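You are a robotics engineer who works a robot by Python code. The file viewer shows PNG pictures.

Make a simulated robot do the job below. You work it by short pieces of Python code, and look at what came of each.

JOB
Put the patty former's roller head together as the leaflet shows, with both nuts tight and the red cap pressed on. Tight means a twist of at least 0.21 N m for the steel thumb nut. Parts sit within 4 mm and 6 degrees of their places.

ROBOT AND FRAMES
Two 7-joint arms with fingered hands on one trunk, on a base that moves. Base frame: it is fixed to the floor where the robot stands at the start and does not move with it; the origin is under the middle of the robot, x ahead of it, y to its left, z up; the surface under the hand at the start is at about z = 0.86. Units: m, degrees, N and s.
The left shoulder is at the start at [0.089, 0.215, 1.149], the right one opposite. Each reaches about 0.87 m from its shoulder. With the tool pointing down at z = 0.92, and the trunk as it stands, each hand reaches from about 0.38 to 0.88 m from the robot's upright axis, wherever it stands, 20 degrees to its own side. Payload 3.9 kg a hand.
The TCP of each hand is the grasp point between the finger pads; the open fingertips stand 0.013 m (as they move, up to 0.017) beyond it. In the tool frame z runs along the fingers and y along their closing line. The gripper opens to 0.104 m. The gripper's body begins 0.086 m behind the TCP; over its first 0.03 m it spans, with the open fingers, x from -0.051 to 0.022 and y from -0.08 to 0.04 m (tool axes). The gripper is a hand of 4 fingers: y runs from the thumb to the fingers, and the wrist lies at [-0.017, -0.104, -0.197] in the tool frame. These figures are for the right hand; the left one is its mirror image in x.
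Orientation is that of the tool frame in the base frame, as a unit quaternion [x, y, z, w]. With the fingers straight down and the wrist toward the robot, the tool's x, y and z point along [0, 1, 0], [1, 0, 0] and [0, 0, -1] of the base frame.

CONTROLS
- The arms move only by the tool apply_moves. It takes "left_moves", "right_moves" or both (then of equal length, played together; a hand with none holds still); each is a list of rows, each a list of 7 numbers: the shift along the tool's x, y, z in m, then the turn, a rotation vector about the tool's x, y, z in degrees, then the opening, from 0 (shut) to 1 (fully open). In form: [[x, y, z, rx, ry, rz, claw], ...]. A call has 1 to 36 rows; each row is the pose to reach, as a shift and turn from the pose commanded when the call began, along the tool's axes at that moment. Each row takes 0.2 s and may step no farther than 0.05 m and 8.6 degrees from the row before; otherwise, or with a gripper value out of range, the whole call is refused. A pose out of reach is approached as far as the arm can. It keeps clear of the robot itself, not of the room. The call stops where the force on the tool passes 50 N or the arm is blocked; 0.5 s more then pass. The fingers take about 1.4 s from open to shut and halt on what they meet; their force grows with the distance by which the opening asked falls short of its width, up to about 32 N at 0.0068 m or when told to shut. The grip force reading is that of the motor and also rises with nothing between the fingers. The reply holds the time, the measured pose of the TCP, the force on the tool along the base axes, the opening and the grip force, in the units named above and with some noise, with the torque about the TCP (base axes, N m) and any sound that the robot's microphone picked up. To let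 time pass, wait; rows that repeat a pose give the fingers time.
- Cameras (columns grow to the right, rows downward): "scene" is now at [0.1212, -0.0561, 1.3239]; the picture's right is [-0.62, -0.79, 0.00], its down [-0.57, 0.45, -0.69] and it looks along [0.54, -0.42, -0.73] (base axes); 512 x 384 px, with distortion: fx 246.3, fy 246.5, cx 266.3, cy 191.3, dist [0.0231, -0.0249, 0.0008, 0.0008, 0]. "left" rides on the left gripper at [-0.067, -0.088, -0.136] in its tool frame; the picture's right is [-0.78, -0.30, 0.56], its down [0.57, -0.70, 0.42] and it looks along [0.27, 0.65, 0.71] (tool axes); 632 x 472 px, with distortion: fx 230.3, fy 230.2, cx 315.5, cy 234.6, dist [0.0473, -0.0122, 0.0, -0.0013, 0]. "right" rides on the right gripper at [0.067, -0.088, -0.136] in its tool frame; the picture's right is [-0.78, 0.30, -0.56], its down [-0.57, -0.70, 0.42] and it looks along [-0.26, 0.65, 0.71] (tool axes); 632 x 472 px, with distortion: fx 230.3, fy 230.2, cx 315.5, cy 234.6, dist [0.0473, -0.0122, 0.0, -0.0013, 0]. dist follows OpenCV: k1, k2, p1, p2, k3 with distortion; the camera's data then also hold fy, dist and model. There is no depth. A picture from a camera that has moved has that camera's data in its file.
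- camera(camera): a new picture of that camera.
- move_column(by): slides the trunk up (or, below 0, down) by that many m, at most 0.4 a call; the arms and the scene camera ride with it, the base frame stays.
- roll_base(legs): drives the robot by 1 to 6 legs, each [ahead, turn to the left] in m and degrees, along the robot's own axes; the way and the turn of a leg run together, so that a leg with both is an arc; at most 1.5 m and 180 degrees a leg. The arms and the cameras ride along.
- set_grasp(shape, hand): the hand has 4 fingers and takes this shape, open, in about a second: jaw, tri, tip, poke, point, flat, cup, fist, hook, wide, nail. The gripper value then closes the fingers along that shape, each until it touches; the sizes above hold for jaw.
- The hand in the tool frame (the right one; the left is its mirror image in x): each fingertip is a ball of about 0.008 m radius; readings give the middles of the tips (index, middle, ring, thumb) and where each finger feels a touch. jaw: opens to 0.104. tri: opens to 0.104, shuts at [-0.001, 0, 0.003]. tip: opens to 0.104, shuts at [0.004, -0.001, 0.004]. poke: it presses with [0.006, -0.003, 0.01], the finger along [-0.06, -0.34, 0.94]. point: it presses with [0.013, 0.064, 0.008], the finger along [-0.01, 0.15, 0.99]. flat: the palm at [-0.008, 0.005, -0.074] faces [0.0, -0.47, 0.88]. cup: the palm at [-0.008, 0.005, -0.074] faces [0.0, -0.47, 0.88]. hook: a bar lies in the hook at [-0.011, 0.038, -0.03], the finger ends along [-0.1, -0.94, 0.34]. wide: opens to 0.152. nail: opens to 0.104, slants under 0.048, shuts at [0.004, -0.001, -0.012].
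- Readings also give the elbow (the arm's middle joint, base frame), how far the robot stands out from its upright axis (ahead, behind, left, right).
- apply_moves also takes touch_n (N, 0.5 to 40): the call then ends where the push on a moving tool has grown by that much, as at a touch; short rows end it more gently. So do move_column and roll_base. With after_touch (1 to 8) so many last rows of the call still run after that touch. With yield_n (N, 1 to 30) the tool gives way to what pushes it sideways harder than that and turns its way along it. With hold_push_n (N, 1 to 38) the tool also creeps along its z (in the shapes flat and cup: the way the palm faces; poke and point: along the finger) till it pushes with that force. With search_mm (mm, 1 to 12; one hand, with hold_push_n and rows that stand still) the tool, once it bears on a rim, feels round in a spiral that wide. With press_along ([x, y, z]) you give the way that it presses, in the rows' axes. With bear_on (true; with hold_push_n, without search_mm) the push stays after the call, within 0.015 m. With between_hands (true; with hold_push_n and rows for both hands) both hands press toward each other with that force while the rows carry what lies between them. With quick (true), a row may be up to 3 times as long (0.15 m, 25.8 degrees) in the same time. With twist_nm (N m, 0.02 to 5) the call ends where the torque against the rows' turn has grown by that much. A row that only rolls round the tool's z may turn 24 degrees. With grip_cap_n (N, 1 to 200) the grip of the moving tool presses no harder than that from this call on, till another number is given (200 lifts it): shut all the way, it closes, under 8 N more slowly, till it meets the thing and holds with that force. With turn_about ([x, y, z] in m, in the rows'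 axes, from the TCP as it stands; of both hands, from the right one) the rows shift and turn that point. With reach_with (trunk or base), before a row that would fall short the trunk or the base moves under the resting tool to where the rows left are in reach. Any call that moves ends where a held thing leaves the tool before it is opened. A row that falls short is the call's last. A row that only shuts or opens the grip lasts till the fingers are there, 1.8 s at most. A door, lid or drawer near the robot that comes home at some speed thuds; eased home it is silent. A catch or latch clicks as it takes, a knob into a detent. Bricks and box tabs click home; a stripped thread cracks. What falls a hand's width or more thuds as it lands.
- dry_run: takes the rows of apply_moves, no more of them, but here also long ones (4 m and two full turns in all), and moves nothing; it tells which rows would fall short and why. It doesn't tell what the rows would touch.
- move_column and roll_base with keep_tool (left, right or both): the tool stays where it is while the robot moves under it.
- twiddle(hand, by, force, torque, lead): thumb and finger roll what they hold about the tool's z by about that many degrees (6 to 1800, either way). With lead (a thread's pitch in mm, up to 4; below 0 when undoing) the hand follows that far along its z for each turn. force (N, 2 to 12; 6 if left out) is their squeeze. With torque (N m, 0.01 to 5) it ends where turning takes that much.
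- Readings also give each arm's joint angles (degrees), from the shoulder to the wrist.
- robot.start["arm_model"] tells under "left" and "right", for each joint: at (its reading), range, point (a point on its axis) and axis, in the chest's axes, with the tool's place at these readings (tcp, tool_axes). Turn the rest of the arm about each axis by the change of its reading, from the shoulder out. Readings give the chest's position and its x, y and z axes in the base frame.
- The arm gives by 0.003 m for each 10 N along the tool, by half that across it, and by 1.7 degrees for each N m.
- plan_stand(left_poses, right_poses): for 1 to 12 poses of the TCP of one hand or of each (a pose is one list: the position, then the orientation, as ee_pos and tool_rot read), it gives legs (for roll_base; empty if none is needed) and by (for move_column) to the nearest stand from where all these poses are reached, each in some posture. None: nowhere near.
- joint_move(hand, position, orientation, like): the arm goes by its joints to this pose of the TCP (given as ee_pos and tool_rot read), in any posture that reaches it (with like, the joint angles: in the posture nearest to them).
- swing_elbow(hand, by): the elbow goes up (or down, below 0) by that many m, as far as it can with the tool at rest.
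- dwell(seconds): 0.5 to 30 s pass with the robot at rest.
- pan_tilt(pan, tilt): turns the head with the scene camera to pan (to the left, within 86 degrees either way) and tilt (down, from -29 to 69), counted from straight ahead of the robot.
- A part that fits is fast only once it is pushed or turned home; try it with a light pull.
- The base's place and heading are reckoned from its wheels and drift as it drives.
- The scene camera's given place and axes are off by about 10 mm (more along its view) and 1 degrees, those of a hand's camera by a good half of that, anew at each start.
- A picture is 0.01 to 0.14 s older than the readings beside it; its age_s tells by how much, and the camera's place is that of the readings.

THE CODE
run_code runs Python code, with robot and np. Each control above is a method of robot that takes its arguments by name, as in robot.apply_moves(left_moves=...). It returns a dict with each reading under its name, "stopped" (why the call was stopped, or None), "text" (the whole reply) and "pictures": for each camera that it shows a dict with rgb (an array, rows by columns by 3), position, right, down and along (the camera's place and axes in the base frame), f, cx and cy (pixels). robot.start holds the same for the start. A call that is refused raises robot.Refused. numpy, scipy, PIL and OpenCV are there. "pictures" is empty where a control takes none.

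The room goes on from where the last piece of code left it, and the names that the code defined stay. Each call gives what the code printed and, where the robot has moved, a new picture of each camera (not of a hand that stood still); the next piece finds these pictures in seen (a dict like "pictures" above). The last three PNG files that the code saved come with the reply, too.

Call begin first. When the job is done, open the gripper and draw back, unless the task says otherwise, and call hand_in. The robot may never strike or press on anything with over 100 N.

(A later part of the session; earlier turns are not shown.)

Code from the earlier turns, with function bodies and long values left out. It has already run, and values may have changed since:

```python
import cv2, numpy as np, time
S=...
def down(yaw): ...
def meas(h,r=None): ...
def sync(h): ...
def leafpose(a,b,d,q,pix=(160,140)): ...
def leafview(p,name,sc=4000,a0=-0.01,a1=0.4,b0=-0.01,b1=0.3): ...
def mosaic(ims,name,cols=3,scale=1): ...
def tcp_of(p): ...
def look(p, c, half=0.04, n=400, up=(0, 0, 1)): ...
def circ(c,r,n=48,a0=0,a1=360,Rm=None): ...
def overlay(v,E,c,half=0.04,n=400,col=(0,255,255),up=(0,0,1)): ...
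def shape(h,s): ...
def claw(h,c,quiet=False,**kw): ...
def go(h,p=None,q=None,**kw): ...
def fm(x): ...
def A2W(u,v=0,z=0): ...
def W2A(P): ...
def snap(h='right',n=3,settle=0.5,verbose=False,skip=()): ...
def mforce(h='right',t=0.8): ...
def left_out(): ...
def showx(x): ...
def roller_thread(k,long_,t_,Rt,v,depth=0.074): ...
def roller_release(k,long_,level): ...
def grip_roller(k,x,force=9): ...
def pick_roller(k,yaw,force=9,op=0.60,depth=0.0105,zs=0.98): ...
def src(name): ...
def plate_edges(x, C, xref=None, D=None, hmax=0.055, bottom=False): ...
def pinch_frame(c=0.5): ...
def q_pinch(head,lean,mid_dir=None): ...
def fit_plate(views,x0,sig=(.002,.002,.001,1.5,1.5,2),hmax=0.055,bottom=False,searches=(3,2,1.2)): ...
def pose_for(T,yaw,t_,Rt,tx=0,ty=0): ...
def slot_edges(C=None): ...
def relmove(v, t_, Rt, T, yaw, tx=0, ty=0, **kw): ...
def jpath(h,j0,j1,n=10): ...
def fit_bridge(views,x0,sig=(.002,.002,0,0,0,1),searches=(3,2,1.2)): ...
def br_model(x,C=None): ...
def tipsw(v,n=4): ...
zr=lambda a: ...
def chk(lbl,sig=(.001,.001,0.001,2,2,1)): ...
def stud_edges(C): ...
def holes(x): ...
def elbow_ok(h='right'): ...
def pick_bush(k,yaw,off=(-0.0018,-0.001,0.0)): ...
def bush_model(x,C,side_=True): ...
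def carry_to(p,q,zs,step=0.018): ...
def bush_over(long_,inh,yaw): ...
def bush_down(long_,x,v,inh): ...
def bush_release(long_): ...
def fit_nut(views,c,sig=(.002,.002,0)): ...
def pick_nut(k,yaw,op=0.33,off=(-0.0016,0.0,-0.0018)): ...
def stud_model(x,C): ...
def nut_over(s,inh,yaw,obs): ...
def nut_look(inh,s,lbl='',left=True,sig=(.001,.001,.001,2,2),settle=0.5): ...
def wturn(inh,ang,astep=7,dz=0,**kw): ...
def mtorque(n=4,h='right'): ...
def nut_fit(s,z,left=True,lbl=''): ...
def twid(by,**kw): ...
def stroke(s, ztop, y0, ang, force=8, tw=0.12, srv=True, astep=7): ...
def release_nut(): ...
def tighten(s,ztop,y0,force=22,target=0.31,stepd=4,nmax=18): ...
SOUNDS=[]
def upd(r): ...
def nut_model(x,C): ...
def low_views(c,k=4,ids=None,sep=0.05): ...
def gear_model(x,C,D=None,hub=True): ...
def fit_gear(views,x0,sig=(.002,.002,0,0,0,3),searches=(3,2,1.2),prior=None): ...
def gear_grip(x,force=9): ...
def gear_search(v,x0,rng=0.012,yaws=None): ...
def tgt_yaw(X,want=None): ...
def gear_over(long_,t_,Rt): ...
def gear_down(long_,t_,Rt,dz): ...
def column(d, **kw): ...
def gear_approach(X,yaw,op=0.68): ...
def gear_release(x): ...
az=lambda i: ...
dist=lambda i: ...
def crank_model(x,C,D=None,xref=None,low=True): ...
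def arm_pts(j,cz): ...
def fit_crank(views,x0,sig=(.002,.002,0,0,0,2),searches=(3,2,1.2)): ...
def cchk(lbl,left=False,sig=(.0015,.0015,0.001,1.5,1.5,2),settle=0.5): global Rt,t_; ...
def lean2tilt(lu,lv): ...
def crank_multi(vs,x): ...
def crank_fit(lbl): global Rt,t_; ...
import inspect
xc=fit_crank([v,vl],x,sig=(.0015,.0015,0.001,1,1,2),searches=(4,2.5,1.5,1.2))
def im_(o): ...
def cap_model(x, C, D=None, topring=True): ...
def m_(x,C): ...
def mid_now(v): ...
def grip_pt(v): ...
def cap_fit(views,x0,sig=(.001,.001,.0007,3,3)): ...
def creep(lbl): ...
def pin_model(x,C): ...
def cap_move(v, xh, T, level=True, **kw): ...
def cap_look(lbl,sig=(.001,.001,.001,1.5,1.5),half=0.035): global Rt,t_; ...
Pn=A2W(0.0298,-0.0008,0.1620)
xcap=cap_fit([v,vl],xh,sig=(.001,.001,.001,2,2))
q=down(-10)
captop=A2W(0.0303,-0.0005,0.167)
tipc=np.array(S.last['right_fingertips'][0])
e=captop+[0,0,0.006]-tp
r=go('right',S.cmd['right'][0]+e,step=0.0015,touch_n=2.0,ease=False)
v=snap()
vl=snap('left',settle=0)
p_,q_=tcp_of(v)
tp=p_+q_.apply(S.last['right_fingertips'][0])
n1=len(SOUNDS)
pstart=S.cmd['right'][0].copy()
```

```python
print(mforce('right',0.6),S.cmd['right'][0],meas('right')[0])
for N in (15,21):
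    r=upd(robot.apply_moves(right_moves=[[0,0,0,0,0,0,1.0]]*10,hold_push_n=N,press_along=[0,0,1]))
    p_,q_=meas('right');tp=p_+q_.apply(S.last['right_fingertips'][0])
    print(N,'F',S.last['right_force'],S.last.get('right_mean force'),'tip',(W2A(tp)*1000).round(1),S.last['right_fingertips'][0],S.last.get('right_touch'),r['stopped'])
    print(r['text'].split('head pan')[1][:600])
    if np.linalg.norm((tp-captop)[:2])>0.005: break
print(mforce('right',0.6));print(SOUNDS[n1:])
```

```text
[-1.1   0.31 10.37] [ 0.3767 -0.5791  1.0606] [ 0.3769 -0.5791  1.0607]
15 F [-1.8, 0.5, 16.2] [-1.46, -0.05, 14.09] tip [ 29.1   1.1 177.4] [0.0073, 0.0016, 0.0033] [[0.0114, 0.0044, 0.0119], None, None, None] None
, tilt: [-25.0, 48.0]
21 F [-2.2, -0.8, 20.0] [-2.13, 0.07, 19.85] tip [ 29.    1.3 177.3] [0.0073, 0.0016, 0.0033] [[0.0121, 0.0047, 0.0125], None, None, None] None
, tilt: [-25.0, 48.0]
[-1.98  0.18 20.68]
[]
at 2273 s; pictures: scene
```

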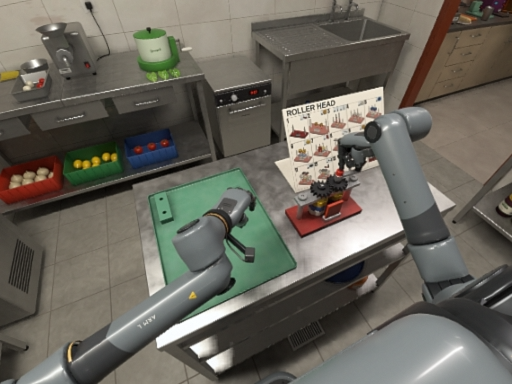

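```python
r=upd(robot.apply_moves(right_moves=[[0,0,-0.002*(i+1),0,0,0,1.0] for i in range(12)]));print(r['stopped'])
print(mforce('right',0.6),meas('right')[0]);sync('right')
r=go('right',[S.cmd['right'][0][0],S.cmd['right'][0][1],1.115],step=0.005,touch_n=3,ease=False);print(r['stopped'])
v=snap();vl=snap('left',settle=0)
xcap=cap_fit([v,vl],xcap,sig=(.001,.001,.001,2,2));print(showx(xcap))
shape('right','jaw');shape('right','tri');claw('right',0.33)
print(S.last['right_fingertips'])
mosaic([overlay(w,[cap_model(xcap,w['position'])],Pn+[0,0,-0.005],0.035,850) for w in (v,vl)],'a.png',2)
print(SOUNDS[n1:])
```

```text
None
[ 0.21 -0.02  0.13] [ 0.3768 -0.5801  1.0705]
None
fit n [49, 50] med 0.23 in 0.90
uvz [ 29.92   1.03 150.59] lean(u,v) 1.58 -0.50 yaw 14.9
right t=2282.8 pos [ 0.3784 -0.5818  1.1144] yaw -10.1 z [ 0.     0.006 -1.   ] F [0.5, -0.6, 0.4] T [0.0, 0.04, 0.04] w 0.0352 g 0.1 stop: None
[[0.0083, 0.025, 0.0037], [-0.0111, 0.0238, 0.004], [-0.0296, -0.0072, -0.0538], [0.0004, -0.0254, 0.0025]]
[]
at 2283 s; pictures: scene, right, a.png
```

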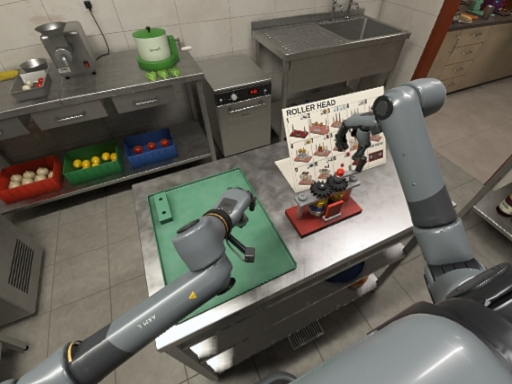

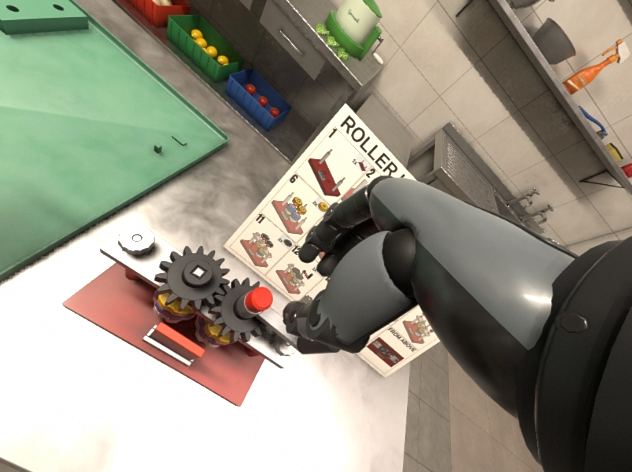

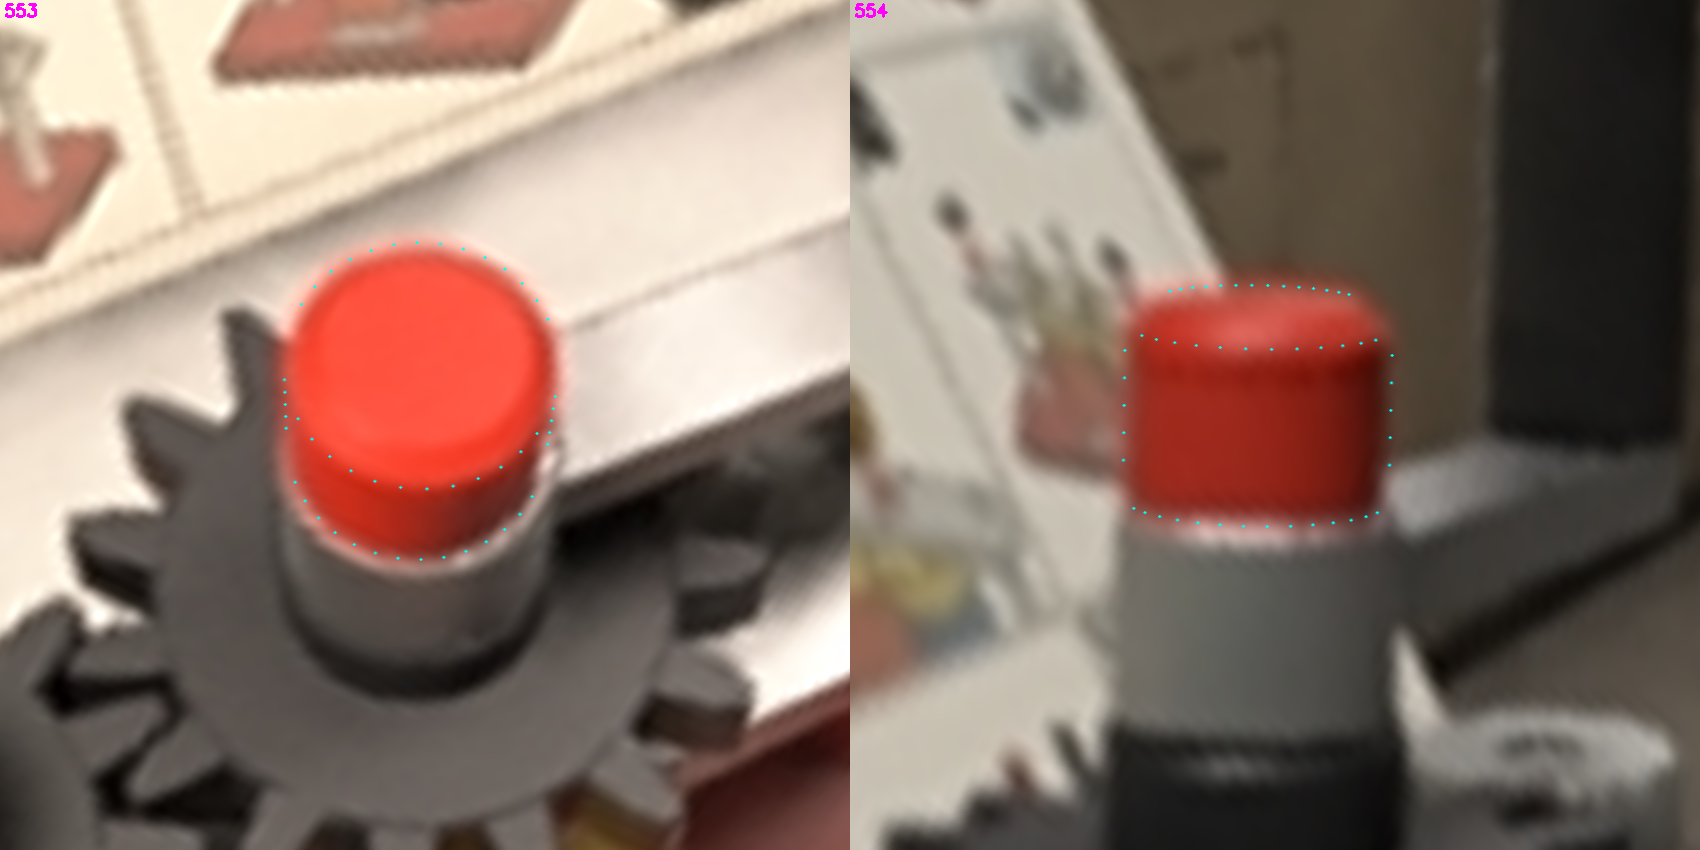

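```python
q=down(-15)
tg=np.array([0.0,0.0008,0.0131])
r=go('right',xcap[:3]+[0,0,0.03]-q.apply(tg),q,step=0.005,touch_n=2.5);print(r['stopped'])
for dz in (0.012,0.001):
    v=snap();p_,q_=tcp_of(v);e=xcap[:3]+[0,0,dz]-(p_+q_.apply(tg))
    r=go('right',S.cmd['right'][0]+e,step=0.002,touch_n=2,ease=False);print(r['stopped'])
v=snap();p_,q_=tcp_of(v);e=xcap[:3]+[0,0,0.001]-(p_+q_.apply(tg));print(e*1000)
if np.linalg.norm(e)>0.0008: go('right',S.cmd['right'][0]+e*0.9,step=0.002,touch_n=2,ease=False)
F0=mforce('right',1.5);print('F0',F0)
claw('right',0.0,grip_cap_n=4);claw('right',0.0,grip_cap_n=7)
F1=mforce('right',1.5);print('F1',F1)
v=snap();vl0=snap('left',settle=0);xa=cap_fit([v,vl0],xcap);print(showx(xa))
pg=S.cmd['right'][0].copy()
for i in range(5):
    go('right',S.cmd['right'][0]+[0,0,0.0008],step=0.0005,ease=False)
    F=mforce('right',1.5);print(i,F-F0,meas('right')[0])
    if F[2]-F0[2]<-1.5: break
v=snap();vl=snap('left',settle=0);xb=cap_fit([v,vl],xa+[0,0,0.001,0,0,0],sig=(.001,.001,.002,2,2));print(showx(xb))
mosaic([overlay(w,[cap_model(xa,w['position'])],Pn+[0,0,-0.025],0.05,850) for w in (vl0,vl)],'a.png',2)
print(SOUNDS[n1:])
```

```text
None
None
None
[ 0.8249  0.4067 -0.0824]
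F0 [-0.07 -0.18  0.24]
right t=2294.4 pos [ 0.3782 -0.5727  1.0453] yaw -14.8 z [-0.003  0.    -1.   ] F [-0.9, -0.9, 0.3] T [0.01, -0.02, 0.02] w 0.0166 g 2.7 stop: None
right t=2295.1 pos [ 0.378  -0.5728  1.045 ] yaw -14.8 z [-0.003  0.    -1.   ] F [0.3, 0.0, 0.4] T [-0.04, 0.02, -0.01] w 0.0159 g 5.2 stop: None
F1 [-0.39 -0.14  0.1 ]
fit n [16, 46] med 0.14 in 0.89
uvz [ 29.97   0.28 150.63] lean(u,v) 2.18 -0.24 yaw 14.9
0 [-0.42  0.01 -0.64] [ 0.3782 -0.5726  1.0457]
1 [-0.1  -0.06 -2.33] [ 0.3795 -0.5729  1.0469]
fit n [15, 45] med 0.15 in 0.83
uvz [ 29.97  -0.05 150.63] lean(u,v) 1.69 0.23 yaw 14.9
[]
at 2303 s; pictures: scene, right, a.png
```

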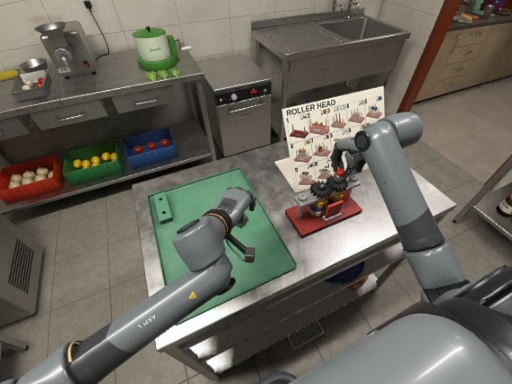

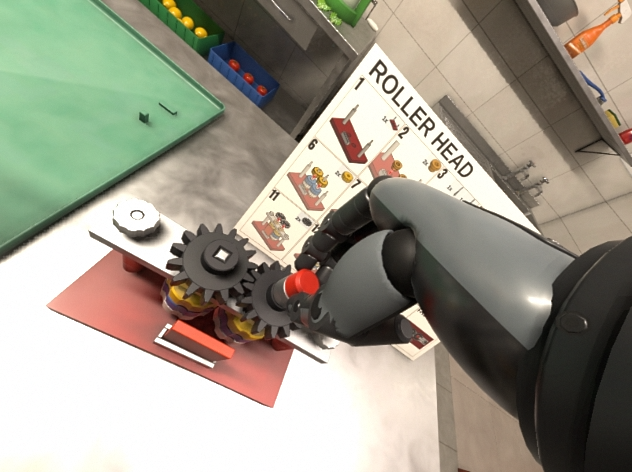

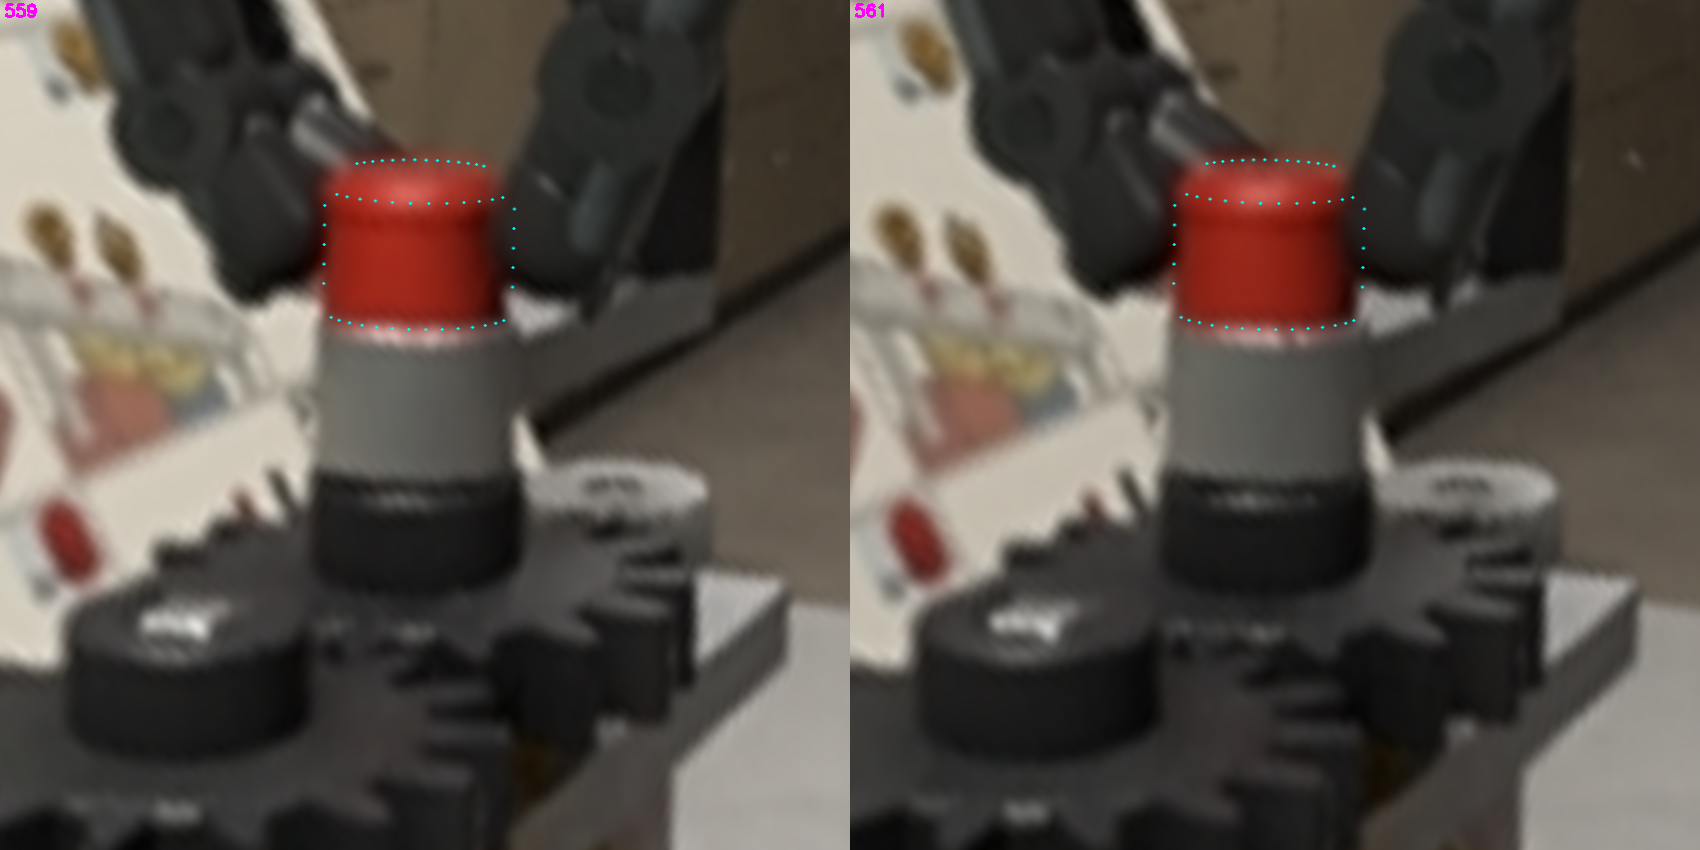

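```python
go('right',pg+[0,0,-0.0003],step=0.0007,ease=False)
print(mforce('right',0.8))
claw('right',0.0,grip_cap_n=3,quiet=True);claw('right',0.33)
r=go('right',[S.cmd['right'][0][0],S.cmd['right'][0][1],1.125],step=0.004,touch_n=2.5,ease=False);print(r['stopped'])
v=snap();vl=snap('left',settle=0);xcap=cap_fit([v,vl],xcap);print(showx(xcap))
w=A2W(0.06,-0.03,0)
go('right',[w[0],w[1],1.135],down(-70),step=0.015,astep=5)
elbow_ok()
v1=snap()
print(SOUNDS[n1:])
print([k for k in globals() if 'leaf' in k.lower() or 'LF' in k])
cv2.imwrite('b.png',cv2.resize(v1['rgb'][:,:,::-1],None,fx=2.5,fy=2.5,interpolation=cv2.INTER_CUBIC))
```

```text
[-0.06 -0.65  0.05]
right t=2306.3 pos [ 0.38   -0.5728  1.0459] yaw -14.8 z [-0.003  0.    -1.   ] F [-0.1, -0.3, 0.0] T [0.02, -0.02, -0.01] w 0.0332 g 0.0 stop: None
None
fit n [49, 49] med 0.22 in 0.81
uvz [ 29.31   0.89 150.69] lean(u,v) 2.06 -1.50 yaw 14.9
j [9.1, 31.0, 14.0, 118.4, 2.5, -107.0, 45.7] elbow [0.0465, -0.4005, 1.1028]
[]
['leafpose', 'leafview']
at 2315 s; pictures: scene, right, b.png
```

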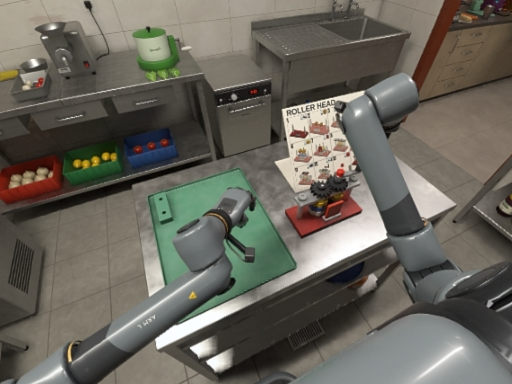

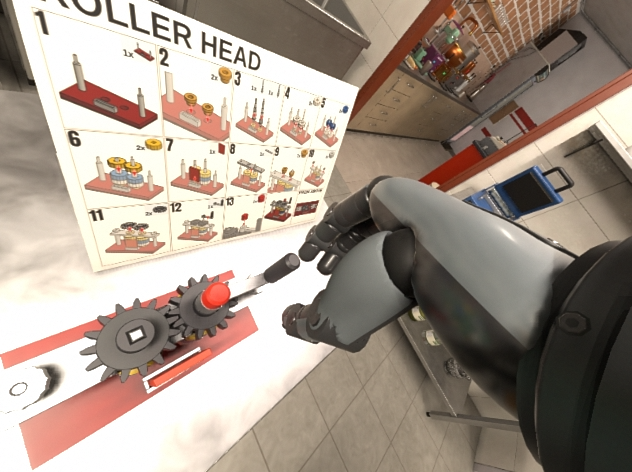

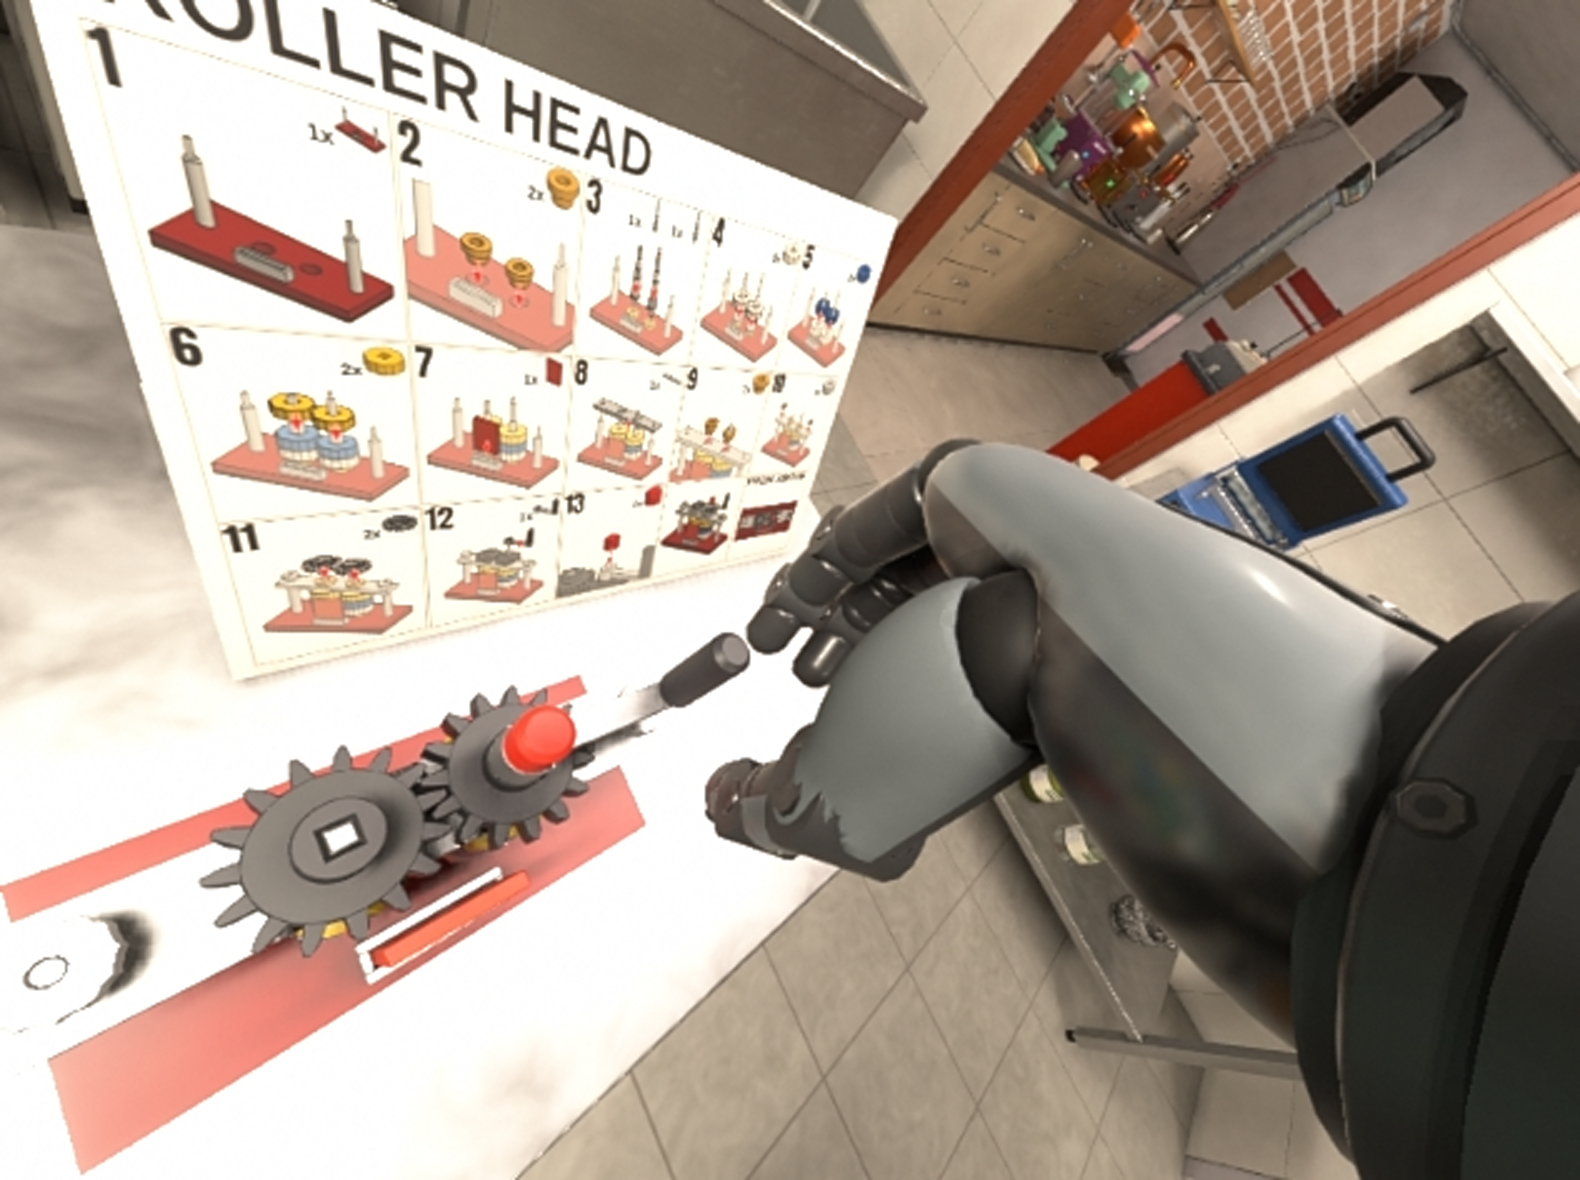

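```python
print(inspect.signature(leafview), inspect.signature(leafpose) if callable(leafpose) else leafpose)
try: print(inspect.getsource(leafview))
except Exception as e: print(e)
vl=snap('left',settle=0)
xc=fit_crank([v1,v,vl],xc,sig=(.0015,.0015,0.001,1.5,1.5,3),searches=(4,2.5,1.5,1.2));print('crank',showx(xc))
w=A2W(0.17,-0.02,0)
go('right',[w[0],w[1],1.125],down(-45),step=0.015,astep=5);elbow_ok()
v2=snap()
ims=[im_(look(v2,A2W(0.24,0.135,0.03),0.085,850)),im_(look(vl,A2W(0,0,0.08),0.13,850))]
mosaic(ims,'a.png',2)
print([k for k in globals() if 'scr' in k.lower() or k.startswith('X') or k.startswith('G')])
```

```text
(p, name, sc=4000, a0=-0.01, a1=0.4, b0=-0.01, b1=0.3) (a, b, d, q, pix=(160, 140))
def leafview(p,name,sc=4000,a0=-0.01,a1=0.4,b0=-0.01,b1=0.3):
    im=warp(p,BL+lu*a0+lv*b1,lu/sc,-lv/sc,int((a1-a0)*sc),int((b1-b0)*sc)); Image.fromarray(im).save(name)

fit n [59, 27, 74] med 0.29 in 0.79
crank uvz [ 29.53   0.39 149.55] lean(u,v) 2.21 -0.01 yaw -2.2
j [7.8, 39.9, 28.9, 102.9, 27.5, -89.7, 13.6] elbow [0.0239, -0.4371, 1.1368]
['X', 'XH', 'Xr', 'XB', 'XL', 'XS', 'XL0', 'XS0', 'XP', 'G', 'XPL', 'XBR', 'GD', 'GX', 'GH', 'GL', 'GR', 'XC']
at 2318 s; pictures: scene, right, a.png
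```

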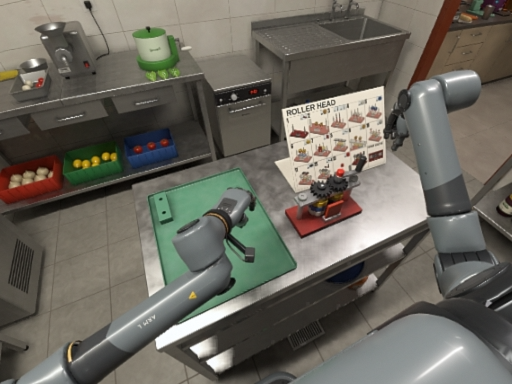

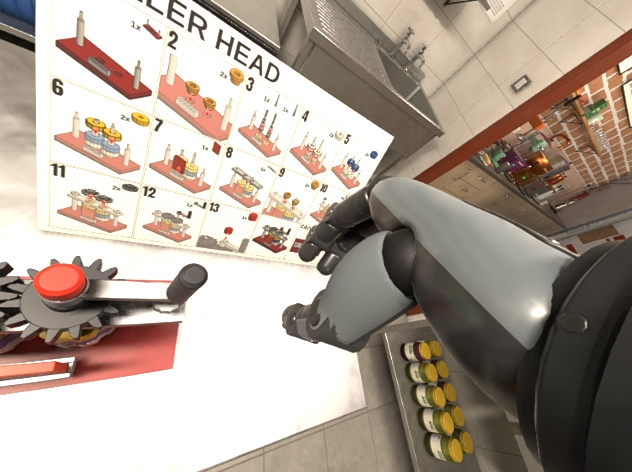

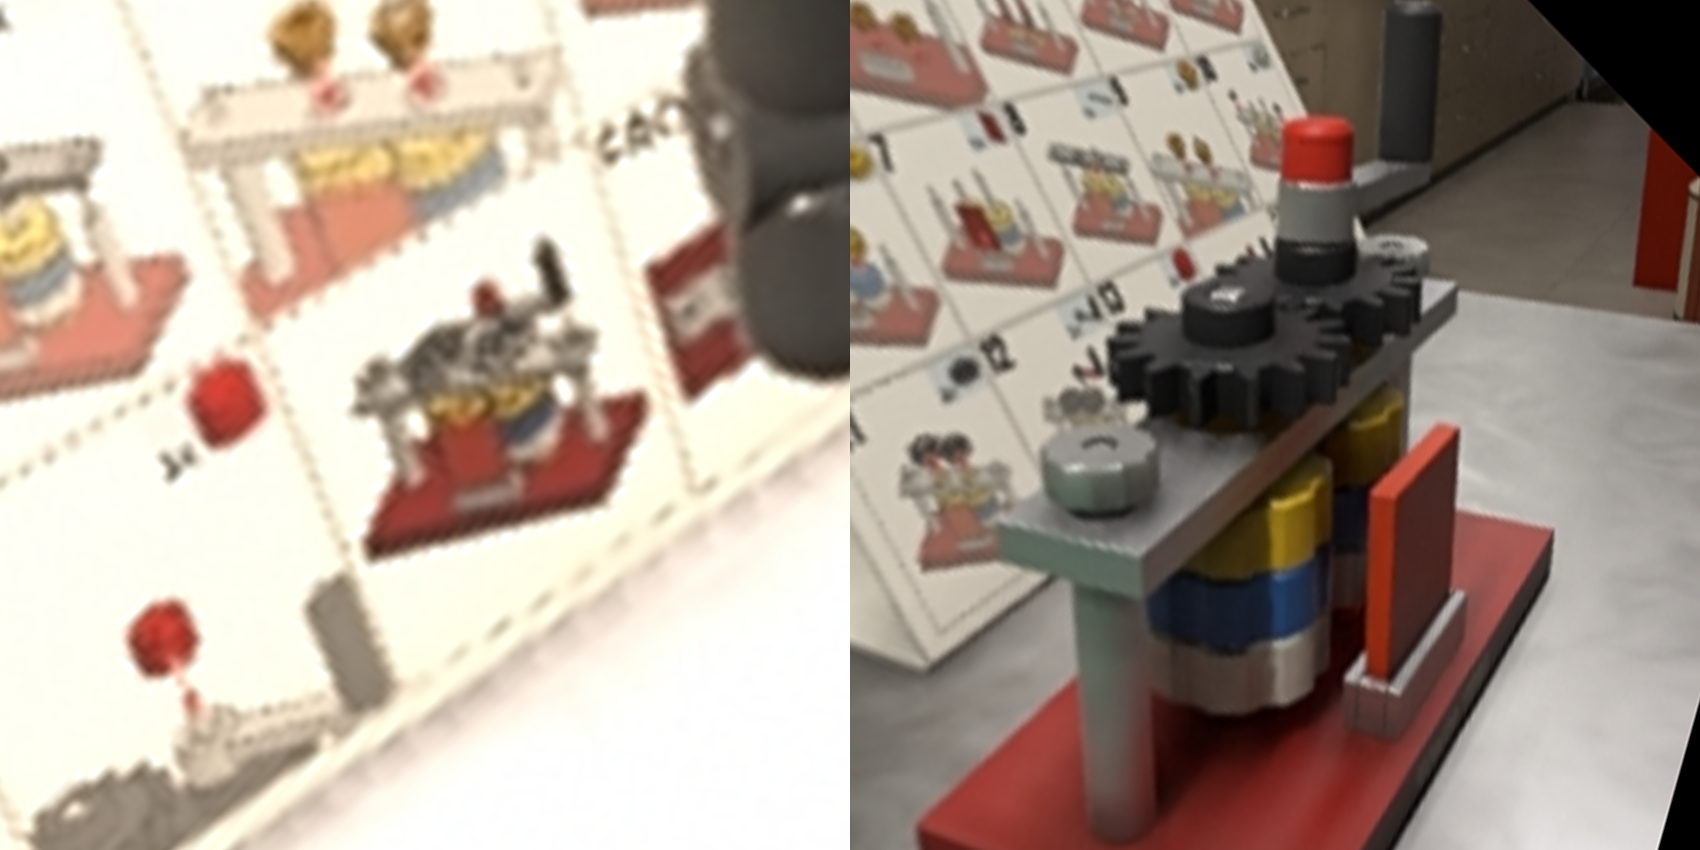

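```python
w=A2W(0.19,-0.13,0)
go('right',[w[0],w[1],1.15],down(-45),step=0.015,astep=5);elbow_ok()
shape('right','jaw');claw('right',1.0,grip_cap_n=200)
v3=snap()
left_out();claw('left',1.0)
upd(robot.dwell(seconds=3))
v4=snap()
print(SOUNDS)
print(meas('left')[0],meas('right')[0])
mosaic([im_(look(v4,A2W(0,0,0.09),0.15,900))],'a.png',1)
```

```text
j [-3.9, 37.0, 45.2, 116.5, 35.1, -97.4, 6.8] elbow [-0.0346, -0.421, 1.1196]
right t=2321.7 pos [ 0.2111 -0.6953  1.1496] yaw -44.8 z [-0.001 -0.003 -1.   ] F [-0.8, 1.1, 0.2] T [-0.03, 0.01, -0.02] w 0.1038 g 0.1 stop: None
left t=2328.6 pos [0.5893 0.2731 1.1014] yaw -14.9 z [-0.004 -0.005 -1.   ] F [-0.5, -0.1, -0.3] T [-0.02, -0.01, 0.03] w 0.0964 g 0.0 stop: None
[(2231.0, 'heard: snap')]
[0.5892 0.2731 1.1014] [ 0.2111 -0.6951  1.1496]
at 2332 s; pictures: scene, right, left, a.png
```

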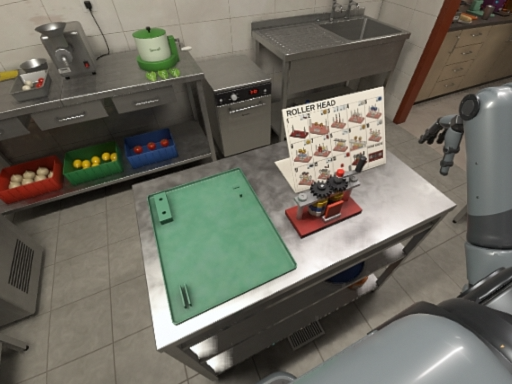

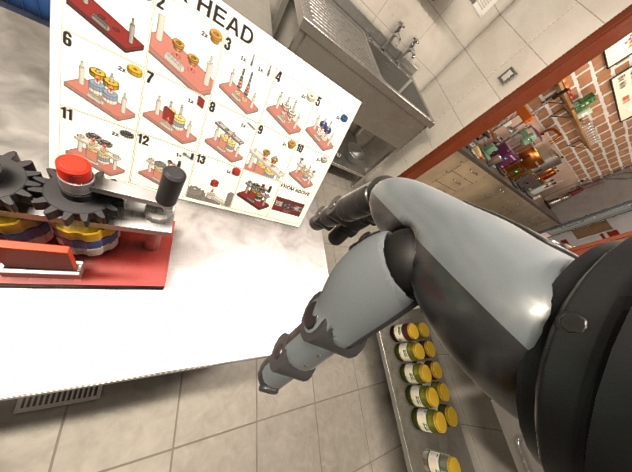

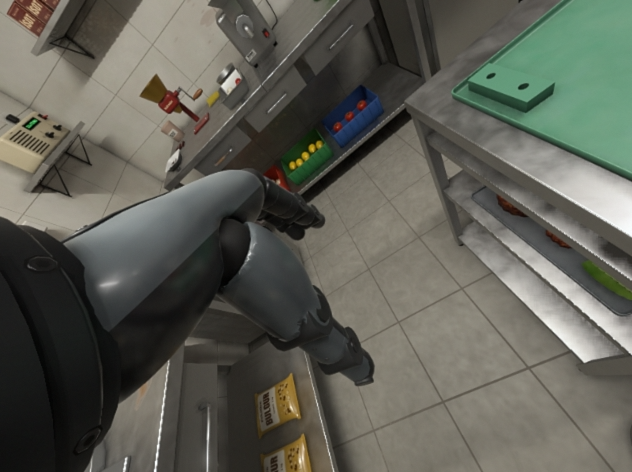

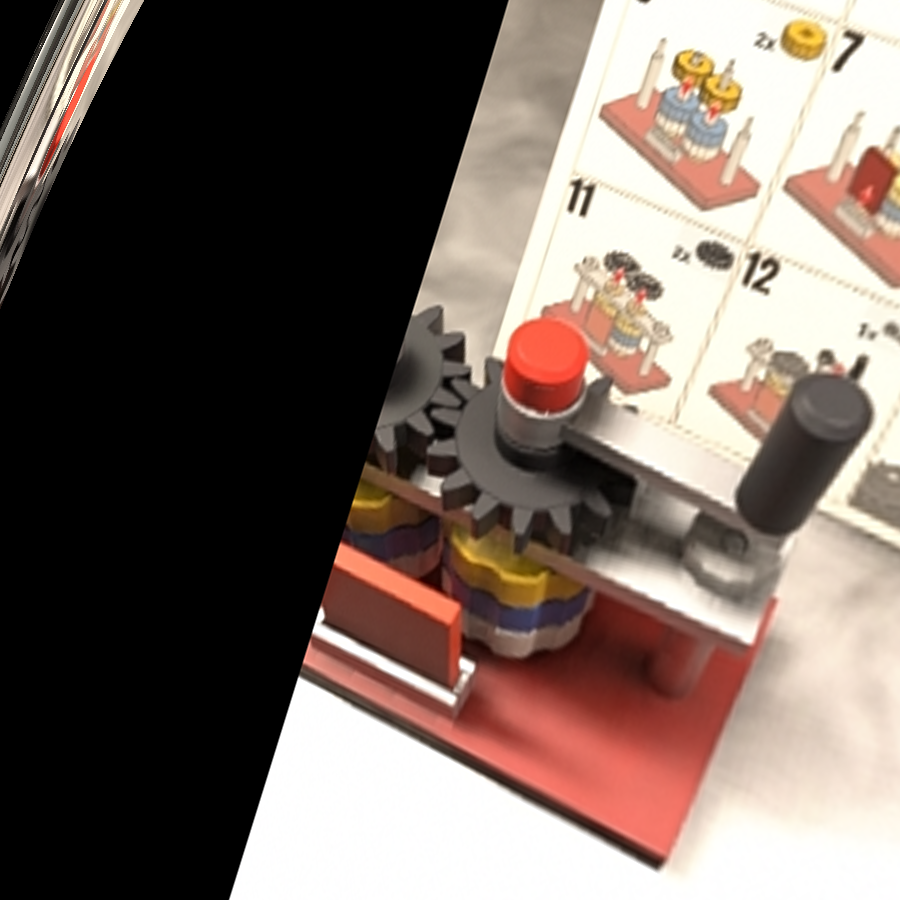

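Request:
hand_in()

```text
Handed in.
```

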